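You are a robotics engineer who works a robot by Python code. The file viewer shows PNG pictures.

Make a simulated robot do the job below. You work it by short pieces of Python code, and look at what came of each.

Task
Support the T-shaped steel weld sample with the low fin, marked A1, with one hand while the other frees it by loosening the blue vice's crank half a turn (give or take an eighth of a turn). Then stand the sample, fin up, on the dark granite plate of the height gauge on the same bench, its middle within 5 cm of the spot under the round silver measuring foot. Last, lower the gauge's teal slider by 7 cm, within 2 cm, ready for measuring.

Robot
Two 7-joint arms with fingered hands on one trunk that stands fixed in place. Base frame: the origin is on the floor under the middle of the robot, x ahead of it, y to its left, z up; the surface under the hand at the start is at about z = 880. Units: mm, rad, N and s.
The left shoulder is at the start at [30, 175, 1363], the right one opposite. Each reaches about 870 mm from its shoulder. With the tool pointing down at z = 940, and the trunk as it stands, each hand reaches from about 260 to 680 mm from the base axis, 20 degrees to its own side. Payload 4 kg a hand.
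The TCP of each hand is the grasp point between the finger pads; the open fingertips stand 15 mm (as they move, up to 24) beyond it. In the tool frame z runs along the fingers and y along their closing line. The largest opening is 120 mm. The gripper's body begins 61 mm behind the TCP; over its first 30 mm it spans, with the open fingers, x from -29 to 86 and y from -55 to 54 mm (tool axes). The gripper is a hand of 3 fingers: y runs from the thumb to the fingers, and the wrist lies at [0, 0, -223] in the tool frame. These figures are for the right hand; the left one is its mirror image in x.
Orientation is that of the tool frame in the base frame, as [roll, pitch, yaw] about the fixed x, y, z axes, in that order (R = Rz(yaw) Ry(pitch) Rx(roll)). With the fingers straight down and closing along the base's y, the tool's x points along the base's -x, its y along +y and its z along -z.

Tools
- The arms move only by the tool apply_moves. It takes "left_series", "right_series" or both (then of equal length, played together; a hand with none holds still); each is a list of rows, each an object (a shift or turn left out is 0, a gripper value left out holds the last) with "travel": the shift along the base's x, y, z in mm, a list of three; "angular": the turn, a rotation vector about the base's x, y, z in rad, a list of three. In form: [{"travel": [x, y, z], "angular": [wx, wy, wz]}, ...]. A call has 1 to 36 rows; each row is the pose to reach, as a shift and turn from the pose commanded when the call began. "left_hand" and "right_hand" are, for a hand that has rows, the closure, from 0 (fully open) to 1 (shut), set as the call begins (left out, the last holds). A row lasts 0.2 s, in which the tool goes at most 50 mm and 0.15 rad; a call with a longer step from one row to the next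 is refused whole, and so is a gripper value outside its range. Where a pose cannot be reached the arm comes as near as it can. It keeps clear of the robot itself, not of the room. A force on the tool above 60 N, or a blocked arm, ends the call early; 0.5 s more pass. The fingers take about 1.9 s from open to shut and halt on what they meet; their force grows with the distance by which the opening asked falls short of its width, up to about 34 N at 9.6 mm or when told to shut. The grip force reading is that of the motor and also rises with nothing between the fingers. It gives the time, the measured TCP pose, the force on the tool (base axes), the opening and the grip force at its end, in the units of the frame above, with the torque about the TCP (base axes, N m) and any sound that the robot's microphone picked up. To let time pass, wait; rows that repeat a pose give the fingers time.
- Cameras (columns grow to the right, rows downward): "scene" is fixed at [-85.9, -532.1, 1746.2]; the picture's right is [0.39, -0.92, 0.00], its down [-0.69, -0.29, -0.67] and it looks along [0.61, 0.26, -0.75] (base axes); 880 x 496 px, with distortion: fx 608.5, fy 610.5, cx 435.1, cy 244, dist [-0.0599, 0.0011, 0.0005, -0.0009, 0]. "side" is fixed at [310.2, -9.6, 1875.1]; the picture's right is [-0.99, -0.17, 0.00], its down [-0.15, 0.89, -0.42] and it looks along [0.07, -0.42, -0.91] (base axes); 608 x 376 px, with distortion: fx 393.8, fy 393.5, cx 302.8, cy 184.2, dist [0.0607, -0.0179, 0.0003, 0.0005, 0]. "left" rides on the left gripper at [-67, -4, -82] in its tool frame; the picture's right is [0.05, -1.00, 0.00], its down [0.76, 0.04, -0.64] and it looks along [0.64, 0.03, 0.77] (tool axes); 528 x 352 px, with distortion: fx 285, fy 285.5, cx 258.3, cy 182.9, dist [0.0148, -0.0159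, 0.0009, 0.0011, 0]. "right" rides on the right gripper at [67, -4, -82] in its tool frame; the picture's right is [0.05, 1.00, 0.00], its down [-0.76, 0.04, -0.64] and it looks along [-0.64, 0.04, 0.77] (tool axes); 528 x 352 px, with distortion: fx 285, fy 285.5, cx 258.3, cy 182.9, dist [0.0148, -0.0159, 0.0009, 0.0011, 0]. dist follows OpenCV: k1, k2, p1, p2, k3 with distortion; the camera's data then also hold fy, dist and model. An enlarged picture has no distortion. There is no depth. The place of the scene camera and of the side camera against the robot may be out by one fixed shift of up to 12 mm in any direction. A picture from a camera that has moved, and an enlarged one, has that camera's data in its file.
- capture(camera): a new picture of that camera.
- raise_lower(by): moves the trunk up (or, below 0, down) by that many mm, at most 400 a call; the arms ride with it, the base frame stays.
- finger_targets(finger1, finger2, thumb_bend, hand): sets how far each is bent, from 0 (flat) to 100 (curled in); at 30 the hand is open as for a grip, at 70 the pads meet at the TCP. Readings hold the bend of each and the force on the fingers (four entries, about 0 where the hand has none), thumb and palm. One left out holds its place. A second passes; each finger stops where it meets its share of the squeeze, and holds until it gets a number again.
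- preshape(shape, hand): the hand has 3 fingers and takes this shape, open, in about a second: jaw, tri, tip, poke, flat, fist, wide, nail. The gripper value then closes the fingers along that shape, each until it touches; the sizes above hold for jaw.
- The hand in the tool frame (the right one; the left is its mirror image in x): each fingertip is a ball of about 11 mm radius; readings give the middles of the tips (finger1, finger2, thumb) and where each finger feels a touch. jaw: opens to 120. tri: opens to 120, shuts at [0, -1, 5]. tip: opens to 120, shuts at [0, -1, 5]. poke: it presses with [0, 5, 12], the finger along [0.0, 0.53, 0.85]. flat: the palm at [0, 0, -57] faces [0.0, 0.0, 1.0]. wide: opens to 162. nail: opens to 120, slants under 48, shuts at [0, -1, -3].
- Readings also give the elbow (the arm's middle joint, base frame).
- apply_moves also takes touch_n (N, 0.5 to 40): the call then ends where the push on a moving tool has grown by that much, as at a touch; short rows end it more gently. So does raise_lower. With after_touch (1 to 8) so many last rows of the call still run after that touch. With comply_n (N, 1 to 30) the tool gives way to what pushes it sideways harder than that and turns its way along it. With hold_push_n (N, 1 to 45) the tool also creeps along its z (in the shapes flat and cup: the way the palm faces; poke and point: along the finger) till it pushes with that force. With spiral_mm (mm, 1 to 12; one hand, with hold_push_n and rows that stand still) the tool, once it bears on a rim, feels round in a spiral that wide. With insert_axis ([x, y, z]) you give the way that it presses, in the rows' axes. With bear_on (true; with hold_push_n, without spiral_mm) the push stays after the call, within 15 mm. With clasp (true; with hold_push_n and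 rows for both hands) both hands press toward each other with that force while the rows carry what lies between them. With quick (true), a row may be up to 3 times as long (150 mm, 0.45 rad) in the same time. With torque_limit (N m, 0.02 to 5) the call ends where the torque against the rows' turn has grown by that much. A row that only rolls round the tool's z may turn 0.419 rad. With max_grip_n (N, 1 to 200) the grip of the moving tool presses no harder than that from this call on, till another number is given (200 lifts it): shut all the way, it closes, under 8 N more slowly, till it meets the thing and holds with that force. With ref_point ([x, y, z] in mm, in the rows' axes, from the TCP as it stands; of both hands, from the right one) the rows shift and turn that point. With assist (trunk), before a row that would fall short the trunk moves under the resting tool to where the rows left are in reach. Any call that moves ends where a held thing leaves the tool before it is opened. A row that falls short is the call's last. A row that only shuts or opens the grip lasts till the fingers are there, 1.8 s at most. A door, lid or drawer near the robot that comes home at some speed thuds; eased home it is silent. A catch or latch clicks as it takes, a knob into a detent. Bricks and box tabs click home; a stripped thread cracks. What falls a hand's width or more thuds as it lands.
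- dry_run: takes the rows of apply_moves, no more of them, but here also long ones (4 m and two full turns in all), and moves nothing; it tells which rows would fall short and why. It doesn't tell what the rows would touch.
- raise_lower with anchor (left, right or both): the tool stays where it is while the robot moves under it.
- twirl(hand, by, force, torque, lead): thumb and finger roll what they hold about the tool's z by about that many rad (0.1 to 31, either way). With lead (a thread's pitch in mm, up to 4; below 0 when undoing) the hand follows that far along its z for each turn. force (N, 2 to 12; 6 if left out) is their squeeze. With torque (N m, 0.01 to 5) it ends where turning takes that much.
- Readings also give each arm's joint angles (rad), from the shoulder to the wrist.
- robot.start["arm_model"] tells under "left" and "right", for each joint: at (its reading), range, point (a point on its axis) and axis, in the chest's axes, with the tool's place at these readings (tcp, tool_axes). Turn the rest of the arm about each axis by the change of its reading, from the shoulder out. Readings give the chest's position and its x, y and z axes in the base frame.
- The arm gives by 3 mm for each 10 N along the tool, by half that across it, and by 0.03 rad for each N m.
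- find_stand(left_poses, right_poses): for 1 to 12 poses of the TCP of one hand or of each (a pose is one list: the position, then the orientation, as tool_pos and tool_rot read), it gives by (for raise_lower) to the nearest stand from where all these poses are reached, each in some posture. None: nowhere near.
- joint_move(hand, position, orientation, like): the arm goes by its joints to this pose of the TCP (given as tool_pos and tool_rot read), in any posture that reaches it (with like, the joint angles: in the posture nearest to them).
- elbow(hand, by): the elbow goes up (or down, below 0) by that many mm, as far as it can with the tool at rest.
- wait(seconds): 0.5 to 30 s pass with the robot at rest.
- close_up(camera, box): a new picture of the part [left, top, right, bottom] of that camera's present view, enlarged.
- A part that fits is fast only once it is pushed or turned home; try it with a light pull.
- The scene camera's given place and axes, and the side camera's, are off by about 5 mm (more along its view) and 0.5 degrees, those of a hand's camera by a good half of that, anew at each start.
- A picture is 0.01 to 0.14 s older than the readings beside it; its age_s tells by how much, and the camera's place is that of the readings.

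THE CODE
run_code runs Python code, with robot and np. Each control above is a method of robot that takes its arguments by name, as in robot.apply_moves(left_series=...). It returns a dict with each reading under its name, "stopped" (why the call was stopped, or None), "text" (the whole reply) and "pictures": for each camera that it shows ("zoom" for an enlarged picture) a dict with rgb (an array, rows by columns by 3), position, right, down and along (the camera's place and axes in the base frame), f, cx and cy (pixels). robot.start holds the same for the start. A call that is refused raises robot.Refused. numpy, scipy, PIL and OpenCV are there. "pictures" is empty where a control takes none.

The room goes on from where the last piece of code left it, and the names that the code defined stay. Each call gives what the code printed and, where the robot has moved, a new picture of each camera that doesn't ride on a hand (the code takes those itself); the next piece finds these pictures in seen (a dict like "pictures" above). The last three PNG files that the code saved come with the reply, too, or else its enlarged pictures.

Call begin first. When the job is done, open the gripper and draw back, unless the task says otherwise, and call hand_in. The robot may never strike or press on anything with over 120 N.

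Request:
begin()

```text
The code runs in /workdir/runs/start0.
t: 0.0
left_tool_pos: [447.3, -36.6, 1326.5]
left_tool_rot: [3.141, -0.001, 3.141]
left_ft_force: [-0.2, -0.1, 0.1]
left_wrist_torque: [0.0, 0.0, 0.01]
left_opening: 119.9
left_finger_force: 0.0
left_shape: jaw
left_bend: [30.0, 30.0, 30.0]
left_finger forces: [0.0, 0.0, 0.2, 0.0, 0.1, 0.0]
left_fingertips: [[-15.0, 71.1, 4.9], [14.9, 70.4, 5.5], [-0.1, -71.9, 3.2]]
left_joint angles: [-0.628, 0.614, -0.094, 1.58, -0.267, 1.15, 2.251]
left_elbow: [211.3, 141.9, 1642.8]
right_tool_pos: [381.0, -486.1, 1363.7]
right_tool_rot: [3.141, 0.0, 3.142]
right_ft_force: [-0.1, 0.3, 0.2]
right_wrist_torque: [0.02, 0.01, 0.01]
right_opening: 120.1
right_finger_force: 0.0
right_shape: jaw
right_bend: [30.0, 30.0, 30.0]
right_finger forces: [0.0, 0.0, 0.0, 0.1, 0.1, 0.0]
right_fingertips: [[15.2, 70.8, 4.8], [-15.2, 69.2, 4.4], [-0.3, -72.2, 3.3]]
right_joint angles: [0.494, 0.206, -0.075, 1.489, -0.291, 1.267, -2.075]
right_elbow: [118.8, -331.3, 1645.7]
trunk travel left (down, up): [-425.0, 115.0]
chest position: [-0.8, -0.1, 1363.6]
chest axes: [[1.0, 0.0, -0.0003], [0.0, 1.0, 0.0], [0.0003, 0.0, 1.0]]
at 0 s; pictures: scene, side
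```

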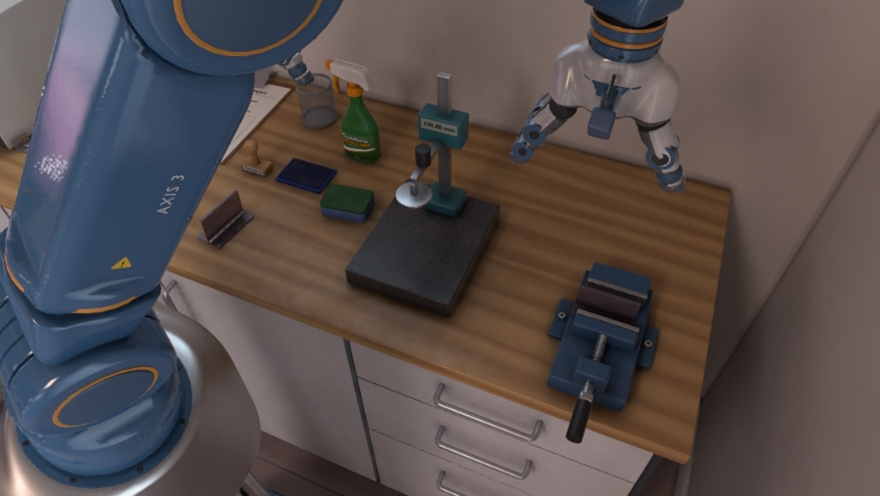

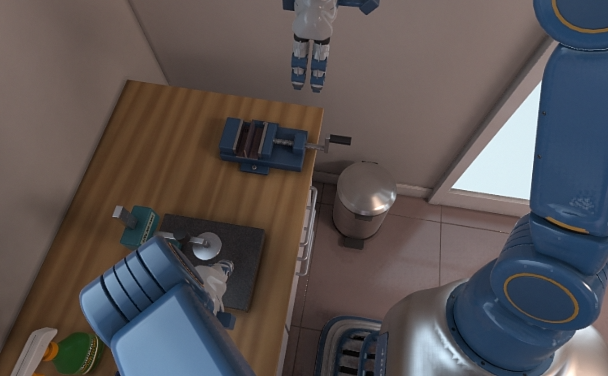

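```python
import json
print(robot.start.keys())
print(robot.start['arm_model'])
from PIL import Image
def save(p,name,scale=1):
    im=Image.fromarray(np.asarray(p['rgb']).astype('uint8'))
    if scale!=1: im=im.resize((int(im.width*scale),int(im.height*scale)),Image.LANCZOS)
    im.save(name)
def meta(p): return {k:v for k,v in p.items() if k!='rgb'}
for k,p in robot.start['pictures'].items(): print(k,meta(p))
z1=robot.close_up(camera='scene',box=[520,250,690,450])['pictures']['zoom']; save(z1,'a.png'); print(meta(z1))
z2=robot.close_up(camera='side',box=[205,100,365,190])['pictures']['zoom']; save(z2,'b.png'); print(meta(z2))
z3=robot.close_up(camera='scene',box=[330,60,520,320])['pictures']['zoom']; save(z3,'c.png'); print(meta(z3))
```

```text
dict_keys(['stopped', 'text', 't', 'left_tool_pos', 'left_tool_rot', 'left_ft_force', 'left_wrist_torque', 'left_opening', 'left_finger_force', 'left_shape', 'left_bend', 'left_finger forces', 'left_fingertips', 'left_joint angles', 'left_elbow', 'right_tool_pos', 'right_tool_rot', 'right_ft_force', 'right_wrist_torque', 'right_opening', 'right_finger_force', 'right_shape', 'right_bend', 'right_finger forces', 'right_fingertips', 'right_joint angles', 'right_elbow', 'trunk travel left (down, up)', 'chest position', 'chest axes', 'pictures', 'arm_model'])
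{'left': {'at': [-0.62902, 0.61488, -0.09372, 1.57865, -0.26686, 1.15, 2.25217], 'range': [[-2.25147, 2.25147], [-1.46608, 2.05949], [-2.56563, 2.56563], [0.03491, 2.56563], [-2.86234, 2.86234], [-2.00713, 2.00713], [-3.00197, 3.00197]], 'point': [[29.6, 120.2, -150.1], [29.5, 175.1, 0.2], [76.1, 171.2, 88.4], [210.3, 141.5, 279.9], [297.0, 83.4, 271.5], [445.1, -36.8, 186.3], [445.2, -36.8, 116.3]], 'axis': [[-0.0003, 0.3429, 0.9394], [0.5885, 0.7595, -0.2771], [-0.4661, 0.0387, -0.8839], [0.5241, 0.817, -0.2406], [-0.7091, 0.5751, 0.4081], [0.63, 0.7766, 0.0002], [-0.0005, 0.0002, 1.0]], 'slides': [False, False, False, False, False, False, False], 'tcp': [445.2, -36.8, -36.3], 'tool_axes': [[-1.0, 0.0001, -0.0005], [0.0001, 1.0, -0.0002], [0.0005, -0.0002, -1.0]]}, 'right': {'at': [0.4941, 0.20665, -0.07505, 1.48807, -0.29147, 1.26711, -2.07432], 'range': [[-2.25147, 2.25147], [-1.46608, 2.05949], [-2.56563, 2.56563], [0.03491, 2.56563], [-2.86234, 2.86234], [-2.00713, 2.00713], [-3.00197, 3.00197]], 'point': [[29.6, -120.1, -150.1], [29.5, -174.9, 0.2], [47.5, -217.6, 88.7], [119.2, -332.4, 281.7], [205.4, -391.7, 285.2], [380.0, -487.9, 222.8], [380.1, -487.9, 152.8]], 'axis': [[0.0003, 0.3429, -0.9394], [0.4741, 0.8271, 0.302], [0.1804, -0.427, 0.8861], [0.5374, 0.7973, 0.2748], [0.8359, -0.4605, -0.2988], [0.4826, 0.8758, 0.0005], [0.0005, 0.0003, -1.0]], 'slides': [False, False, False, False, False, False, False], 'tcp': [380.2, -487.8, 0.2], 'tool_axes': [[-1.0, 0.0001, -0.0005], [0.0001, 1.0, 0.0003], [0.0005, 0.0003, -1.0]]}}
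scene {'position': array([ -85.9, -532.1, 1746.2]), 'right': array([ 0.3928, -0.9196,  0.    ]), 'down': array([-0.6852, -0.2927, -0.667 ]), 'along': array([ 0.6134,  0.262 , -0.7451]), 'f': 608.5, 'cx': 435.1, 'cy': 244.0, 'fy': 610.5, 'dist': array([-0.0599,  0.0011,  0.0005, -0.0009,  0.    ]), 'model': 'radial', 'age_s': 0.03}
right {'position': array([ 315. , -491.5, 1444.1]), 'right': array([-0.0535,  0.9985, -0.0014]), 'down': array([0.7638, 0.0418, 0.6441]), 'along': array([ 0.6433,  0.0334, -0.7649]), 'f': 285.0, 'cx': 258.3, 'cy': 182.9, 'fy': 285.5, 'dist': array([ 0.0148, -0.0159,  0.0009,  0.0011,  0.    ]), 'model': 'radial', 'age_s': 0.05}
left {'position': array([ 514.5,  -40.5, 1409. ]), 'right': array([-5.310e-02, -9.986e-01,  5.000e-04]), 'down': array([-0.7641,  0.0409,  0.6438]), 'along': array([-0.643 ,  0.0338, -0.7651]), 'f': 285.0, 'cx': 258.3, 'cy': 182.9, 'fy': 285.5, 'dist': array([ 0.0148, -0.0159,  0.0009,  0.0011,  0.    ]), 'model': 'radial', 'age_s': 0.055}
side {'position': array([ 310.2,   -9.6, 1875.1]), 'right': array([-0.9857, -0.1687,  0.    ]), 'down': array([-0.153 ,  0.8939, -0.4213]), 'along': array([ 0.0711, -0.4153, -0.9069]), 'f': 393.8, 'cx': 302.8, 'cy': 184.2, 'fy': 393.5, 'dist': array([ 0.0607, -0.0179,  0.0003,  0.0005,  0.    ]), 'model': 'radial', 'age_s': 0.054}
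{'position': array([ -85.9, -532.1, 1746.2]), 'right': array([ 0.3928, -0.9196,  0.    ]), 'down': array([-0.6852, -0.2927, -0.667 ]), 'along': array([ 0.6134,  0.262 , -0.7451]), 'f': 1490.7, 'cx': 17.5, 'cy': -14.8, 'age_s': 0.03}
{'position': array([ 310.2,   -9.6, 1875.1]), 'right': array([-0.9857, -0.1687,  0.    ]), 'down': array([-0.153 ,  0.8939, -0.4213]), 'along': array([ 0.0711, -0.4153, -0.9069]), 'f': 1500.9, 'cx': 371.3, 'cy': 337.8, 'age_s': 0.054}
{'position': array([ -85.9, -532.1, 1746.2]), 'right': array([ 0.3928, -0.9196,  0.    ]), 'down': array([-0.6852, -0.2927, -0.667 ]), 'along': array([ 0.6134,  0.262 , -0.7451]), 'f': 1160.8, 'cx': 459.2, 'cy': 352.5, 'age_s': 0.03}
at 0 s; pictures: a.png, b.png, c.png
```

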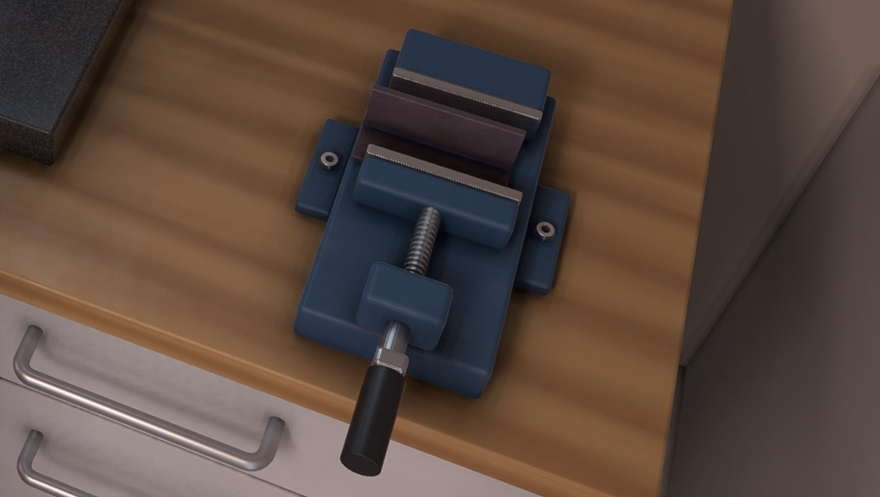

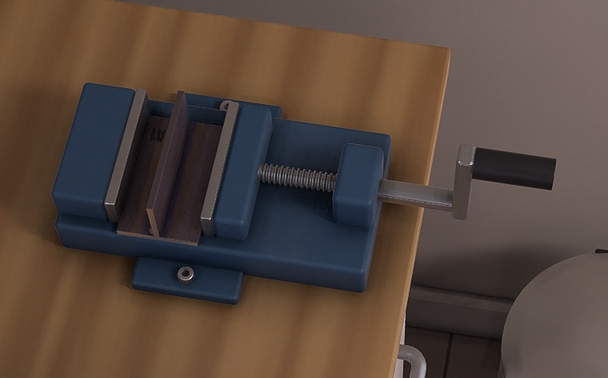

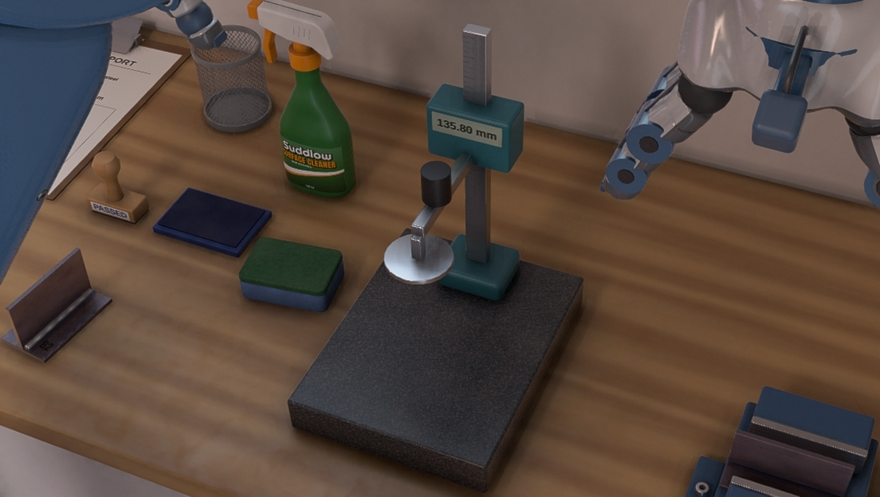

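```python
import cv2
def ray(p,u,v):
    fx=p['f']; fy=p.get('fy',fx)
    if 'dist' in p and p['dist'] is not None:
        K=np.array([[fx,0,p['cx']],[0,fy,p['cy']],[0,0,1]])
        x,y=cv2.undistortPoints(np.array([[[u,v]]],float),K,np.array(p['dist'],float))[0,0]
    else:
        x=(u-p['cx'])/fx; y=(v-p['cy'])/fy
    d=x*np.array(p['right'])+y*np.array(p['down'])+np.array(p['along'])
    return np.array(p['position'],float),d/np.linalg.norm(d)
def onz(p,u,v,z):
    o,d=ray(p,u,v); return o+d*(z-o[2])/d[2]
def onplane(p,u,v,ax,val):
    o,d=ray(p,u,v); return o+d*(val-o[ax])/d[ax]
def tri(*obs):
    A=np.zeros((3,3));b=np.zeros(3);rs=[]
    for p,u,v in obs:
        o,d=ray(p,u,v);M=np.eye(3)-np.outer(d,d);A+=M;b+=M@o;rs.append((o,M))
    x=np.linalg.solve(A,b)
    return np.round(x,1),[round(float(np.linalg.norm(M@(x-o))),1) for o,M in rs]
def proj(p,X):
    X=np.array(X,float)-np.array(p['position'])
    c=np.array([X@p['right'],X@p['down'],X@p['along']])
    x,y=c[0]/c[2],c[1]/c[2]
    if 'dist' in p:
        k1,k2,p1,p2,k3=p['dist'];r2=x*x+y*y;s=1+k1*r2+k2*r2*r2+k3*r2**3
        x,y=x*s+2*p1*x*y+p2*(r2+2*x*x),y*s+p1*(r2+2*y*y)+2*p2*x*y
    return np.array([p['cx']+p['f']*x,p['cy']+p.get('fy',p['f'])*y])
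print('fin top +y end',tri((z1,376,87),(z2,151,208)))
print('fin top -y end',tri((z1,526,131),(z2,181,92)))
print('handle end',tri((z1,361,463),(z2,555,174)))
print('handle root',tri((z1,386,375),(z2,474,163)))
print('bolt +y',tri((z1,329,159),(z2,185,273)))
print('bolt -y',tri((z1,545,230),(z2,227,104)))
print('screw at jaw',tri((z1,430,213),(z2,259,173)))
print('shaft at block',tri((z1,397,328),(z2,380,190)))
print('jaw mov +y',tri((z1,369,148),(z2,207,219)))
print('jaw mov -y',tri((z1,521,197),(z2,234,102)))
print('jaw fix +y',tri((z1,395,71),(z2,110,205)))
print('jaw fix -y',tri((z1,541,116),(z2,141,89)))
print('table corner',tri((robot.start['pictures']['scene'],690,456),(robot.start['pictures']['side'],323,108)))
print('table corner back',tri((robot.start['pictures']['scene'],731,188),(robot.start['pictures']['side'],127,80)))
z4=robot.close_up(camera='side',box=[225,110,285,170])['pictures']['zoom']; save(z4,'a.png')
z5=robot.close_up(camera='side',box=[100,190,280,320])['pictures']['zoom']; save(z5,'b.png')
save(robot.start['pictures']['right'],'c.png',2)
```

```text
fin top +y end (array([ 556. , -505.9,  967.1]), [9.3, 9.3])
fin top -y end (array([ 556.1, -602.7,  969.7]), [9.6, 9.6])
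handle end (array([ 283. , -560. ,  999.9]), [9.3, 9.3])
handle root (array([ 338.2, -560.3,  998.4]), [9.0, 9.0])
bolt +y (array([ 535.3, -490.1,  904.2]), [8.9, 8.9])
bolt -y (array([ 534. , -636.1,  907.8]), [7.9, 7.9])
screw at jaw (array([ 492.2, -561.5,  940.9]), [9.2, 9.2])
shaft at block (array([ 403.2, -561.4,  942. ]), [9.2, 9.2])
jaw mov +y (array([ 519.6, -513.4,  949.4]), [9.5, 9.5])
jaw mov -y (array([ 520. , -611.8,  950.7]), [8.6, 8.6])
jaw fix +y (array([ 590.5, -513.8,  947.8]), [9.4, 9.4])
jaw fix -y (array([ 590.4, -612.3,  949.4]), [8.6, 8.6])
table corner (array([ 375.9, -729.8,  890.8]), [9.0, 9.0])
table corner back (array([ 995.1, -732.3,  888.2]), [10.5, 10.5])
at 0 s; pictures: a.png, b.png, c.png
```

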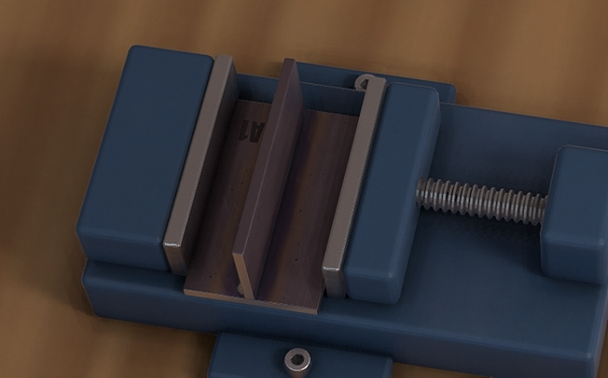

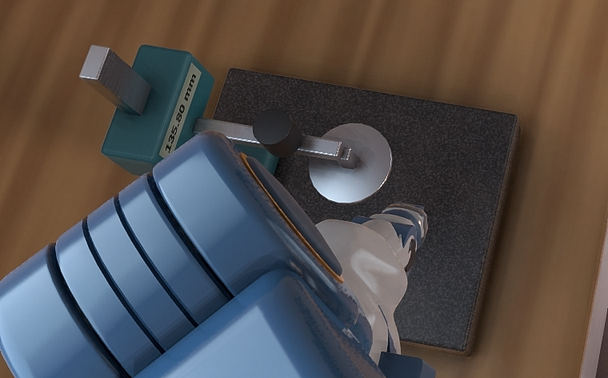

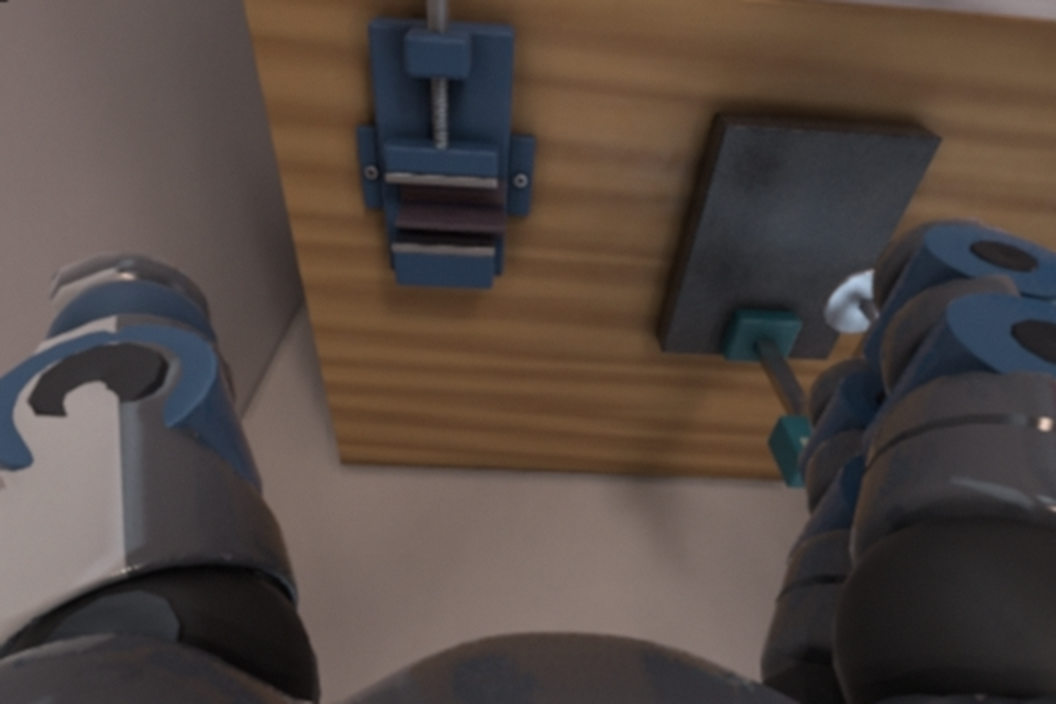

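```python
from scipy.spatial.transform import Rotation as Rot
S=robot.start['pictures']
print('floor/wall', onz(S['side'],400,195,0), onz(S['side'],320,184,0))
print('foot',tri((z3,418,258),(z5,351,163)), tri((z3,418,258),(S['right'],430,150)))
print('knob top',tri((z3,436,170),(z5,277,130)))
print('col top',tri((z3,477,30),(z5,95,62)))
print('plate near -y',tri((z3,486,472),(z5,519,115),(S['right'],360,57)))
print('plate far -y',tri((z3,583,280),(z5,230,69),(S['right'],331,175)))
print('plate near +y',tri((z3,289,400),(z5,470,350),(S['right'],470,68)))
last=dict(robot.start)
def R_of(rot): return Rot.from_euler('xyz',rot).as_matrix()
def eul(R): return Rot.from_matrix(R).as_euler('xyz')
def frame(z,y):
    z=np.array(z,float);z/=np.linalg.norm(z);y=np.array(y,float);y-=z*(y@z);y/=np.linalg.norm(y)
    return np.column_stack([np.cross(y,z),y,z])
def pose6(p,R): return [float(a) for a in p]+[float(a) for a in eul(R)]
d=np.radians
for t in (20,30,40,50):
    Rr=frame([0,-np.sin(d(t)),-np.cos(d(t))],[1,0,0])
    r=robot.find_stand(right_poses=[pose6([556,-555,950],Rr),pose6([556,-555,1030],Rr)])
    print(t,r['text'])
for el in (0,20,40):
  for az in (0,20):
    for sgn in (1,-1):
        z=[np.sin(d(az))*np.cos(d(el)),-np.cos(d(az))*np.cos(d(el)),-np.sin(d(el))]
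        y=np.cross([1,0,0],z)*sgn
        Rl=frame(z,y)
        r=robot.find_stand(left_poses=[pose6([305,-560,999],Rl),pose6([305,-502,940],Rl),pose6([305,-560,882],Rl)])
        print(el,az,sgn,np.round(Rl[:,0],2),r['text'])
```

```text
floor/wall [ -47.90850085 -892.32067512    0.        ] [ 368.38178306 -884.65033094    0.        ]
foot (array([ 555.9, -212.2, 1060.7]), [8.2, 8.2]) (array([ 531.8, -231.8, 1095.6]), [0.5, 0.5])
knob top (array([ 593.9, -211.7, 1126.1]), [10.0, 10.0])
col top (array([ 687.1, -212.1, 1205.5]), [6.7, 6.7])
plate near -y (array([ 461.2, -311.5,  926.3]), [11.9, 7.6, 4.7])
plate far -y (array([ 720.3, -308.7,  926. ]), [13.0, 6.0, 7.3])
plate near +y (array([ 463.4, -115.2,  929.3]), [13.2, 12.1, 2.5])
20 by: None
30 by: -200.0
40 by: -200.0
50 by: -200.0
0 0 1 [-1.  0. -0.] by: -400.0
0 0 -1 [1. 0. 0.] by: -400.0
0 20 1 [-0.94 -0.34 -0.  ] by: -400.0
0 20 -1 [0.94 0.34 0.  ] by: -400.0
20 0 1 [-1.  0. -0.] by: -300.0
20 0 -1 [1. 0. 0.] by: -300.0
20 20 1 [-0.95 -0.3  -0.12] by: -300.0
20 20 -1 [0.95 0.3  0.12] by: -300.0
40 0 1 [-1.  0. -0.] by: None
40 0 -1 [1. 0. 0.] by: None
40 20 1 [-0.97 -0.2  -0.17] by: None
40 20 -1 [0.97 0.2  0.17] by: None
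at 0 s; pictures: scene, side
```

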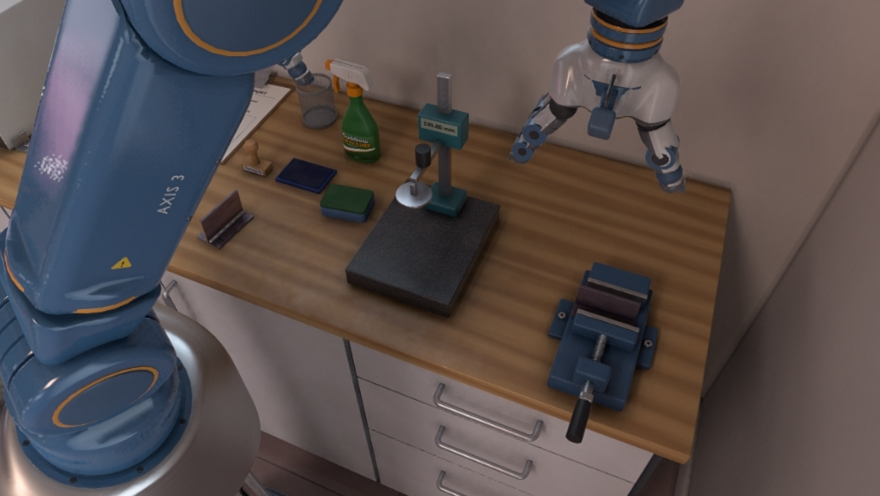

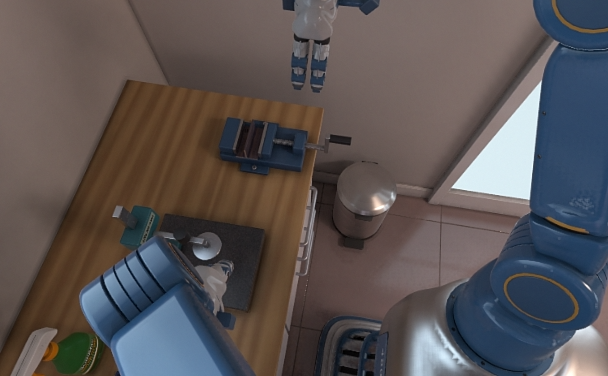

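```python
def upd(r):
    global last
    for k,v in r.items():
        if k not in('pictures',): last[k]=v
    return r
def cur(h): return np.array(last[h+'_tool_pos'],float),R_of(last[h+'_tool_rot'])
def rows_to(h,p=None,R=None,step=35,astep=0.12,n=None,start=None):
    p0,R0=cur(h) if start is None else start
    dp=np.zeros(3) if p is None else np.array(p,float)-p0
    w=np.zeros(3) if R is None else Rot.from_matrix(R@R0.T).as_rotvec()
    if n is None: n=int(max(1,np.ceil(np.linalg.norm(dp)/step),np.ceil(np.linalg.norm(w)/astep)))
    return [{'travel':[float(a) for a in dp*(i+1)/n],'angular':[float(a) for a in w*(i+1)/n]} for i in range(n)]
def brief(r,hs=('left','right')):
    print('t',r.get('t'),'stopped:',r.get('stopped'))
    for h in hs:
        if h+'_tool_pos' in r:
            print(' ',h,'pos',r[h+'_tool_pos'],'rot',r[h+'_tool_rot'],'F',r[h+'_ft_force'],'T',r[h+'_wrist_torque'],'open',r[h+'_opening'],'grip',r[h+'_finger_force'])
            print('    q',r[h+'_joint angles'],'elbow',r[h+'_elbow'])
    ex=[l for l in r['text'].split('\n') if not l.startswith(('left_','right_','t:','chest axes','trunk travel'))]
    print('  ',' | '.join(ex))
def go(h,p=None,R=None,step=35,astep=0.12,n=None,quiet=False,**kw):
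    rows=rows_to(h,p,R,step,astep,n)
    r=upd(robot.apply_moves(**{h+'_series':rows},**kw))
    if not quiet: brief(r,(h,))
    return r
def dry(h,p=None,R=None,**kw):
    r=robot.dry_run(**{h+'_series':rows_to(h,p,R,**kw)}); print(r['text']); return r
def cap(c,name=None,scale=2):
    p=robot.capture(camera=c)['pictures'][c]
    if name: save(p,name,scale)
    return p
def zoom(c,box,name=None):
    p=robot.close_up(camera=c,box=box)['pictures']['zoom']
    if name: save(p,name)
    return p
Rdown=frame([0,0,-1],[0,1,0])
dry('right',[400,-560,1130],Rdown)
r=go('right',[400,-560,1130],Rdown)
pA=cap('right','a.png')
print(r['text'])
```

```text
every row is in reach
right fingertips at the last pose, as now bent (base frame): [[385.0, -492.0, 1124.0], [415.0, -492.0, 1124.0], [400.0, -634.0, 1126.0]]
t 2.2 stopped: None
  right pos [399.3, -562.3, 1129.8] rot [3.141, 0.0, 3.142] F [-0.7, 0.2, 0.1] T [0.02, 0.02, 0.0] open 120.1 grip 0.0
    q [0.717, 0.672, -0.103, 1.401, -0.244, 0.834, -2.218] elbow [206.4, -404.7, 1532.0]
   right joints allow a turn about the tool's z of: [6.109, -1.047] | chest position: [-1.2, 0.3, 1363.7]
t: 2.2
left_tool_pos: [446.9, -36.1, 1327.0]
left_tool_rot: [3.141, -0.001, 3.141]
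left_ft_force: [-0.6, -0.1, 0.1]
left_wrist_torque: [-0.04, 0.01, 0.03]
left_opening: 119.9
left_finger_force: 0.0
left_shape: jaw
left_bend: [30.0, 30.0, 30.0]
left_finger forces: [0.0, 0.0, 0.0, 0.0, 0.0, 0.0]
left_fingertips: [[-15.0, 71.1, 4.9], [14.9, 70.4, 5.5], [-0.1, -71.9, 3.2]]
left_joint angles: [-0.628, 0.614, -0.094, 1.578, -0.267, 1.15, 2.251]
left_elbow: [209.9, 143.7, 1646.0]
right_tool_pos: [399.3, -562.3, 1129.8]
right_tool_rot: [3.141, 0.0, 3.142]
right_ft_force: [-0.7, 0.2, 0.1]
right_wrist_torque: [0.02, 0.02, 0.0]
right_opening: 120.1
right_finger_force: 0.0
right_shape: jaw
right_bend: [30.0, 30.0, 30.0]
right_finger forces: [0.1, 0.0, 0.1, 0.1, 0.0, 0.1]
right_fingertips: [[15.2, 70.8, 4.8], [-15.2, 69.2, 4.4], [-0.3, -72.2, 3.3]]
right_joint angles: [0.717, 0.672, -0.103, 1.401, -0.244, 0.834, -2.218]
right_elbow: [206.4, -404.7, 1532.0]
right joints allow a turn about the tool's z of: [6.109, -1.047]
trunk travel left (down, up): [-425.0, 115.0]
chest position: [-1.2, 0.3, 1363.7]
chest axes: [[1.0, 0.0, -0.0001], [0.0, 1.0, -0.0003], [0.0001, 0.0003, 1.0]]
at 2 s; pictures: scene, side, a.png
```

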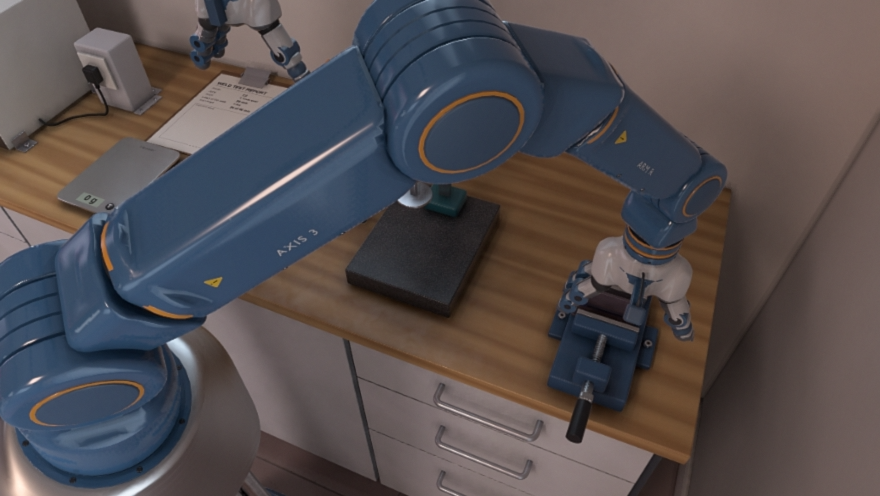

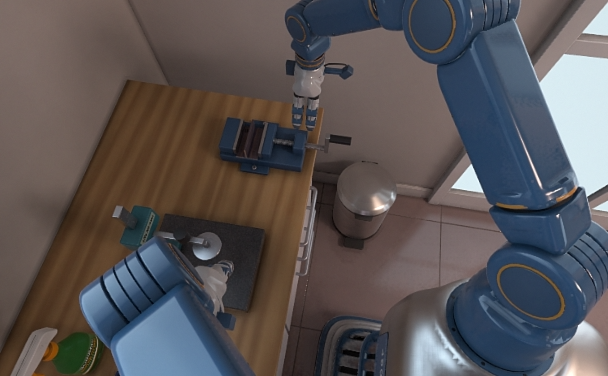

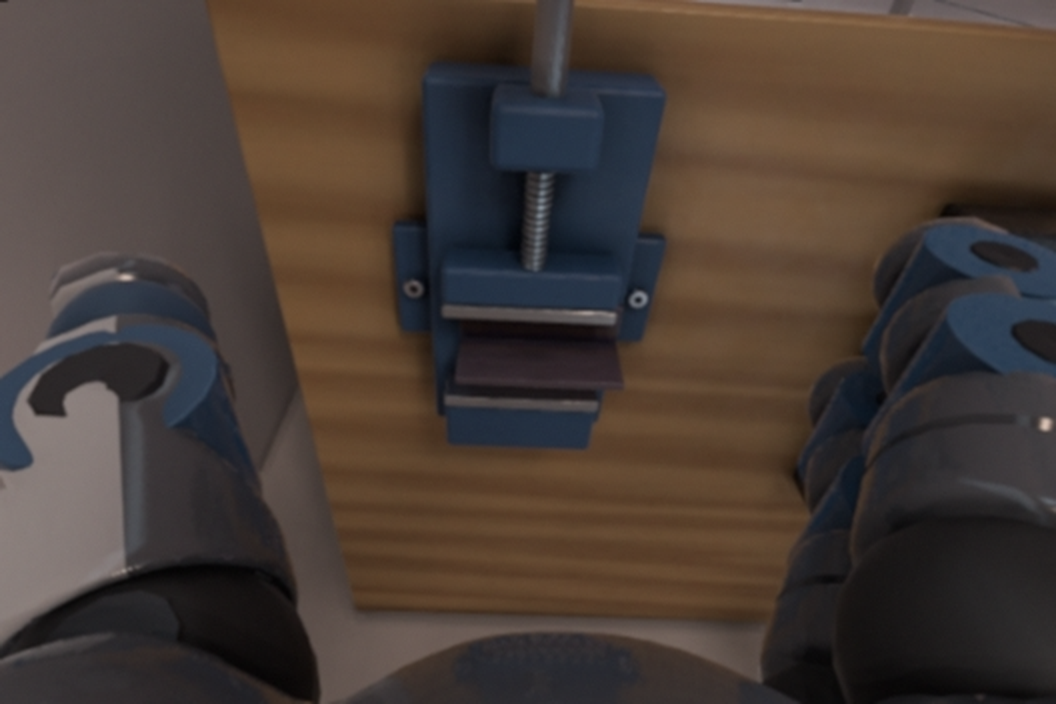

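```python
zA=zoom('right',[170,10,360,240],'a.png')
R2=Rot.from_rotvec([0,d(30),0]).as_matrix()@Rdown
print(R2)
dry('right',[400,-560,1130],R2)
Rg=lambda t: frame([0,-np.sin(d(t)),-np.cos(d(t))],[1,0,0])
dry('right',[470,-560,1150],Rg(20))
dry('right',[330,-560,1130],R2)
```

```text
[[-0.8660254  0.        -0.5      ]
 [ 0.         1.         0.       ]
 [ 0.5        0.        -0.8660254]]
every row is in reach
right fingertips at the last pose, as now bent (base frame): [[385.0, -489.0, 1133.0], [411.0, -490.0, 1118.0], [399.0, -631.0, 1127.0]]
every row is in reach
right fingertips at the last pose, as now bent (base frame): [[540.0, -547.0, 1140.0], [540.0, -575.0, 1150.0], [398.0, -560.0, 1147.0]]
every row is in reach
right fingertips at the last pose, as now bent (base frame): [[315.0, -489.0, 1133.0], [341.0, -490.0, 1118.0], [329.0, -631.0, 1127.0]]
at 2 s; pictures: scene, side, a.png
```

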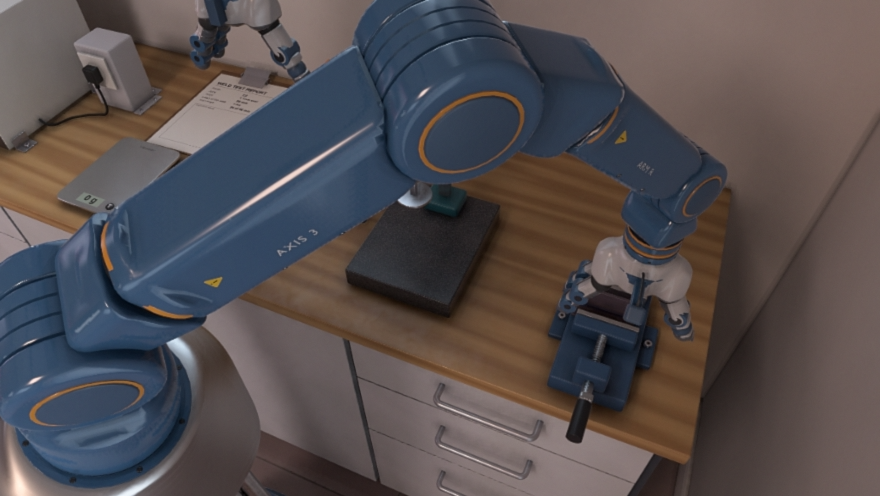

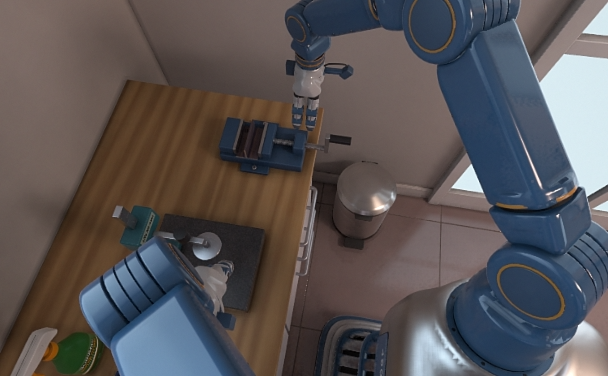

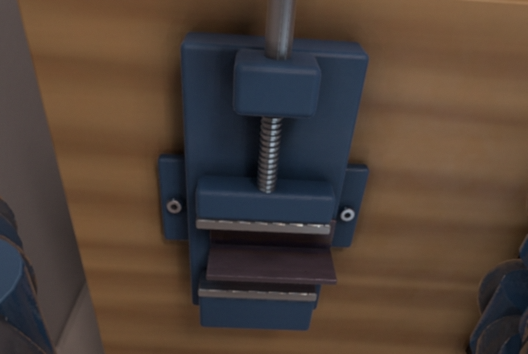

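```python
r=go('right',[400,-560,1130],R2)
pB=cap('right','a.png')
r=go('right',[250,-560,1130],Rdown)
pC=cap('right','b.png')
r=go('right',[470,-520,1150],Rg(20))
pD=cap('right','c.png')
```

```text
t 3.8 stopped: None
  right pos [401.4, -559.3, 1129.4] rot [3.141, -0.527, 3.141] F [-0.3, 0.3, 0.5] T [0.02, 0.0, 0.0] open 120.1 grip 0.0
    q [0.574, 1.047, -0.234, 0.791, -0.382, 1.534, -2.131] elbow [280.4, -384.9, 1432.7]
   right joints allow a turn about the tool's z of: [5.585, -0.873] | chest position: [-0.6, 0.0, 1363.6]
t 5.2 stopped: None
  right pos [249.9, -561.1, 1130.2] rot [-3.13, 0.002, -3.138] F [-0.5, 0.7, 1.0] T [-0.04, 0.0, 0.03] open 120.1 grip 0.1
    q [0.939, 0.412, -0.113, 1.857, -0.246, 0.576, -2.424] elbow [125.6, -402.1, 1591.4]
   right joints allow a turn about the tool's z of: [6.283, -1.222] | chest position: [-1.1, 0.0, 1363.6]
t 8.6 stopped: None
  right pos [468.3, -517.5, 1150.4] rot [3.13, 0.352, 1.566] F [-0.1, -0.1, 0.4] T [0.03, 0.03, -0.02] open 120.1 grip 0.0
    q [-0.009, 0.84, -0.848, 1.527, 0.007, 0.576, -0.518] elbow [295.6, -267.2, 1546.4]
   right joints allow a turn about the tool's z of: [4.189, -3.142] | chest position: [-1.2, -0.1, 1364.0]
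at 9 s; pictures: scene, side, a.png, b.png, c.png
```

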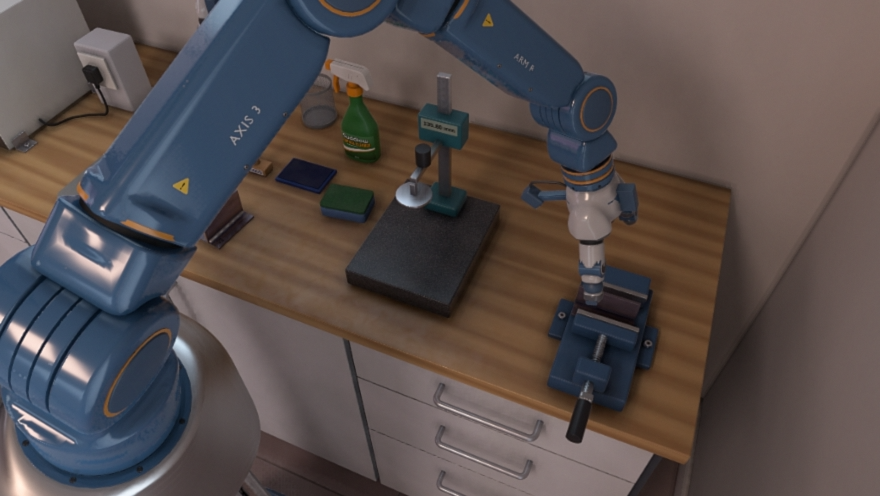

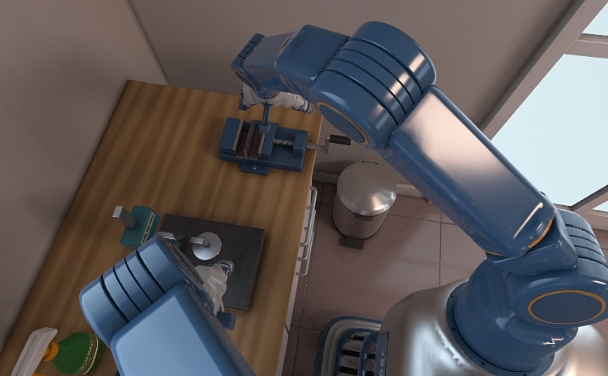

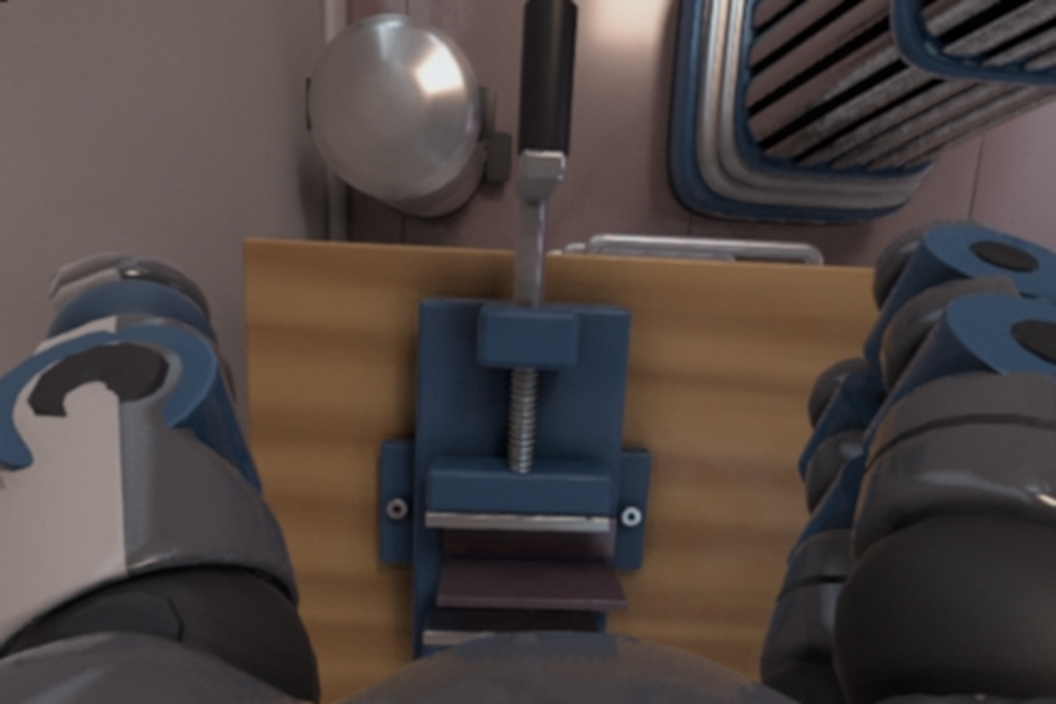

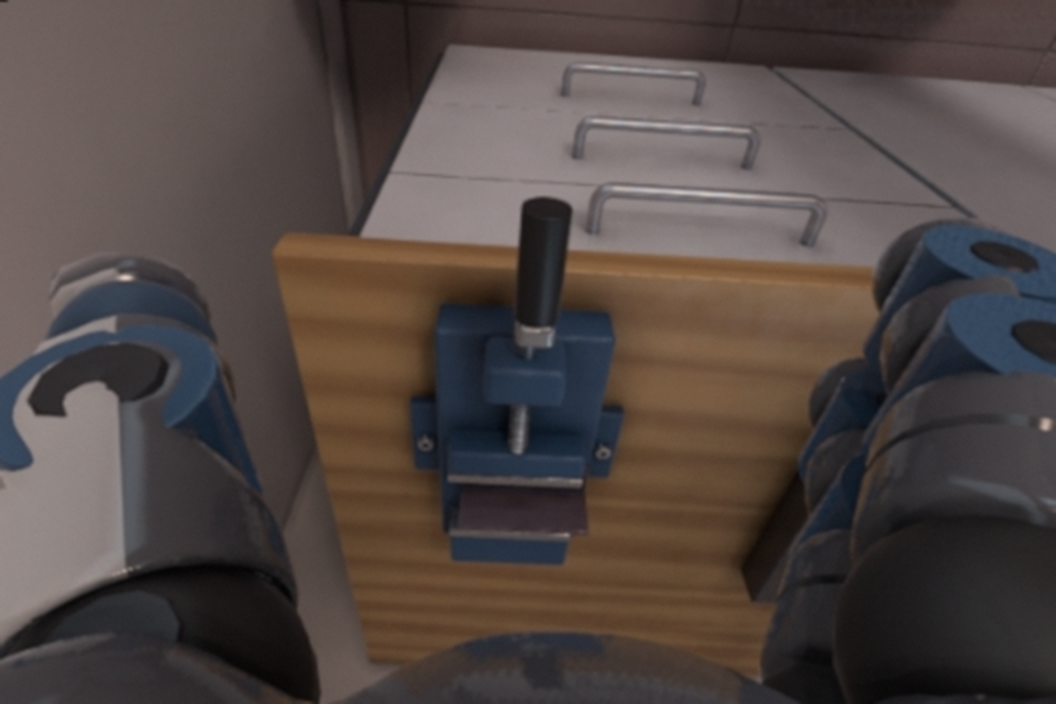

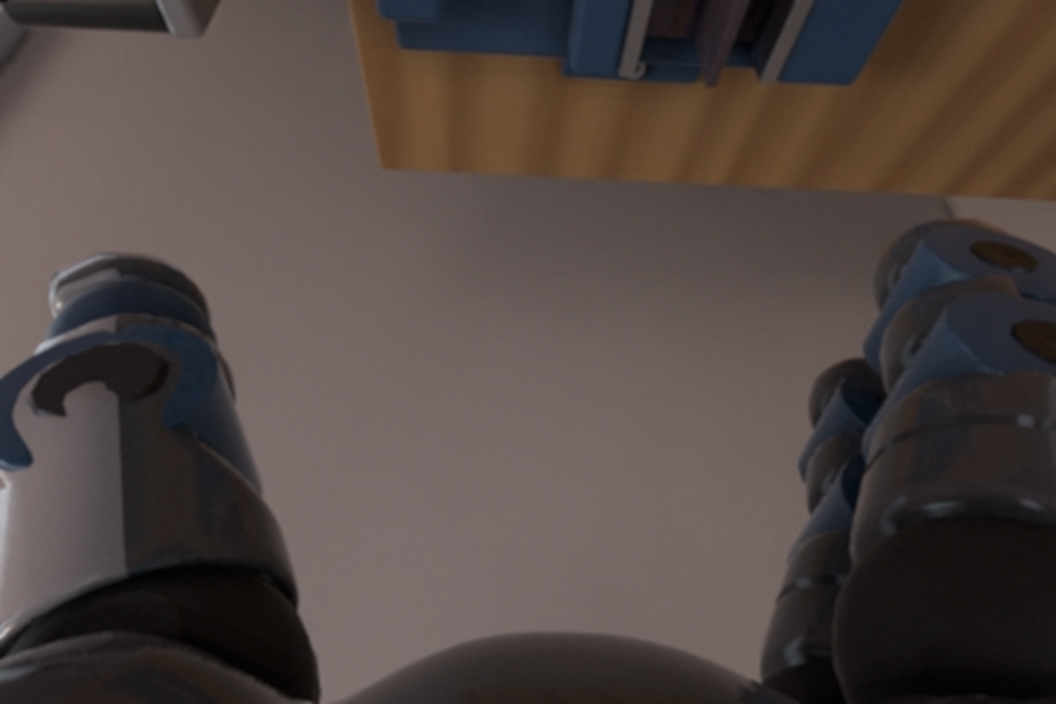

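```python
def h(p,u,v): return (p,u/2-0.25,v/2-0.25)
p0=S['right']
print('bolt+y',tri(h(pA,638,299),h(pB,630,516),h(pC,603,452),h(p0,520,180)))
print('bolt-y',tri(h(pA,413,288),h(pB,396,508),h(pC,425,442),h(p0,371,172)))
print('fin top +y',tri(h(pA,623,386),h(pB,626,604),h(pC,587,533),h(p0,505,231)))
print('fin top -y',tri(h(pA,454,381),h(pB,437,601),h(pC,457,528),h(pD,711,84),h(p0,396,225)))
print('movjaw -y',tri(h(pA,442,313),h(pB,426,520),h(pC,448,479),h(pD,627,76)))
print('movjaw +y',tri(h(pA,615,319),h(pB,609,525),h(pC,583,484)))
print('fixjaw -y',tri(h(pA,446,401),h(pB,423,639),h(pD,769,80)))
print('table corner',tri(h(pB,245,240),h(pC,275,252),h(pD,383,168)))
print('handle root top',tri(h(pB,545,153),h(pC,536,328)))
print('crank arm top +x edge',tri(h(pB,543,176),h(pC,534,346)))
print('handle end',onplane(*h(pC,547,209),1,-558))
print('screw at jaw',tri(h(pA,532,266),h(pB,520,468),h(pC,517,450)))
```

```text
bolt+y (array([ 535.1, -476. ,  897. ]), [1.4, 1.9, 0.3, 1.9])
bolt-y (array([ 537. , -623.2,  892.4]), [1.3, 0.8, 0.4, 1.2])
fin top +y (array([ 559.2, -490. ,  957.1]), [2.2, 1.8, 1.4, 1.7])
fin top -y (array([ 562.4, -590.8,  954. ]), [1.8, 1.5, 2.0, 1.4, 1.1])
movjaw -y (array([ 525.3, -598.8,  937. ]), [1.9, 1.4, 1.8, 1.5])
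movjaw +y (array([ 520.9, -498.1,  941.1]), [1.8, 1.3, 0.5])
fixjaw -y (array([ 599.8, -599.6,  931.5]), [1.0, 0.6, 0.9])
table corner (array([ 377.6, -718.5,  873.5]), [2.6, 1.0, 2.2])
handle root top (array([ 339. , -547.2,  996.9]), [0.9, 0.9])
crank arm top +x edge (array([ 348.1, -547.6,  998.9]), [0.8, 0.8])
handle end [ 217.73192429 -558.         1132.76636608]
screw at jaw (array([ 491.2, -548.5,  937. ]), [1.6, 1.6, 0.7])
at 9 s; pictures: none, as the robot has not moved
```

```python
from scipy.optimize import least_squares
AM=robot.start['arm_model']
def fk(hn,q,cz):
    m=AM[hn]; R=np.eye(3); t=np.zeros(3); pts=[]
    for i in range(7):
        a=np.array(m['axis'][i]);a=a/np.linalg.norm(a);p=np.array(m['point'][i])
        pts.append(R@p+t)
        Ri=Rot.from_rotvec(a*(q[i]-m['at'][i])).as_matrix()
        t=R@(p-Ri@p)+t; R=R@Ri
    tcp=R@np.array(m['tcp'])+t
    Rt=R@np.array(m['tool_axes']).T
    off=np.array([0,0,cz])
    return tcp+off,Rt,np.array(pts)+off
for hn in('left','right'):
    p,R,pts=fk(hn,last[hn+'_joint angles'],1363.6); print(p,last[hn+'_tool_pos'],eul(R),pts[3],last[hn+'_elbow'])
def ik(hn,p,R,cz,q0,wq=0.5):
    rg=np.array(AM[hn]['range']); lo=rg[:,0]+0.03; hi=rg[:,1]-0.03
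    q0=np.clip(q0,lo+1e-3,hi-1e-3)
    def f(q):
        a,b,_=fk(hn,q,cz)
        return np.r_[a-p,300*Rot.from_matrix(b@R.T).as_rotvec(),wq*(q-q0)]
    s=least_squares(f,q0,bounds=(lo,hi))
    return s.x,np.linalg.norm(s.fun[:6])
def RL(el,az,sgn=-1):
    z=[np.sin(d(az))*np.cos(d(el)),-np.cos(d(az))*np.cos(d(el)),-np.sin(d(el))]
    return frame(z,np.cross([1,0,0],z)*sgn)
print(RL(10,15))
hp=[[308,-548,988],[308,-490,930],[308,-548,872]]
for el in (0,10,20):
  for az in (0,15,30):
    Rl=RL(el,az)
    r=robot.find_stand(left_poses=[pose6(p,Rl) for p in hp],right_poses=[pose6([560,-540,943],Rg(40))]*3)
    print(el,az,r['text'])
```

```text
[ 444.95612745  -36.22910648 1326.25392513] [447.0, -36.6, 1326.7] [ 3.14019921e+00 -1.71414318e-03  3.14083667e+00] [ 210.66271268  141.44132861 1643.25814753] [209.5, 143.3, 1642.8]
[ 469.62236576 -517.80796742 1150.11022241] [468.3, -517.5, 1150.4] [3.12907329 0.34936619 1.56524405] [ 293.43726796 -268.16123098 1547.44783313] [295.6, -267.2, 1546.4]
[[ 9.66970846e-01  5.15601327e-18  2.54887002e-01]
 [ 2.50743421e-01 -1.79579538e-01 -9.51251243e-01]
 [ 4.57724901e-02  9.83743457e-01 -1.73648178e-01]]
0 0 by: -300.0
0 15 by: -300.0
0 30 by: -300.0
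10 0 by: -300.0
10 15 by: -300.0
10 30 by: -300.0
20 0 by: -300.0
20 15 by: -300.0
20 30 by: -200.0
at 9 s; pictures: scene, side
```

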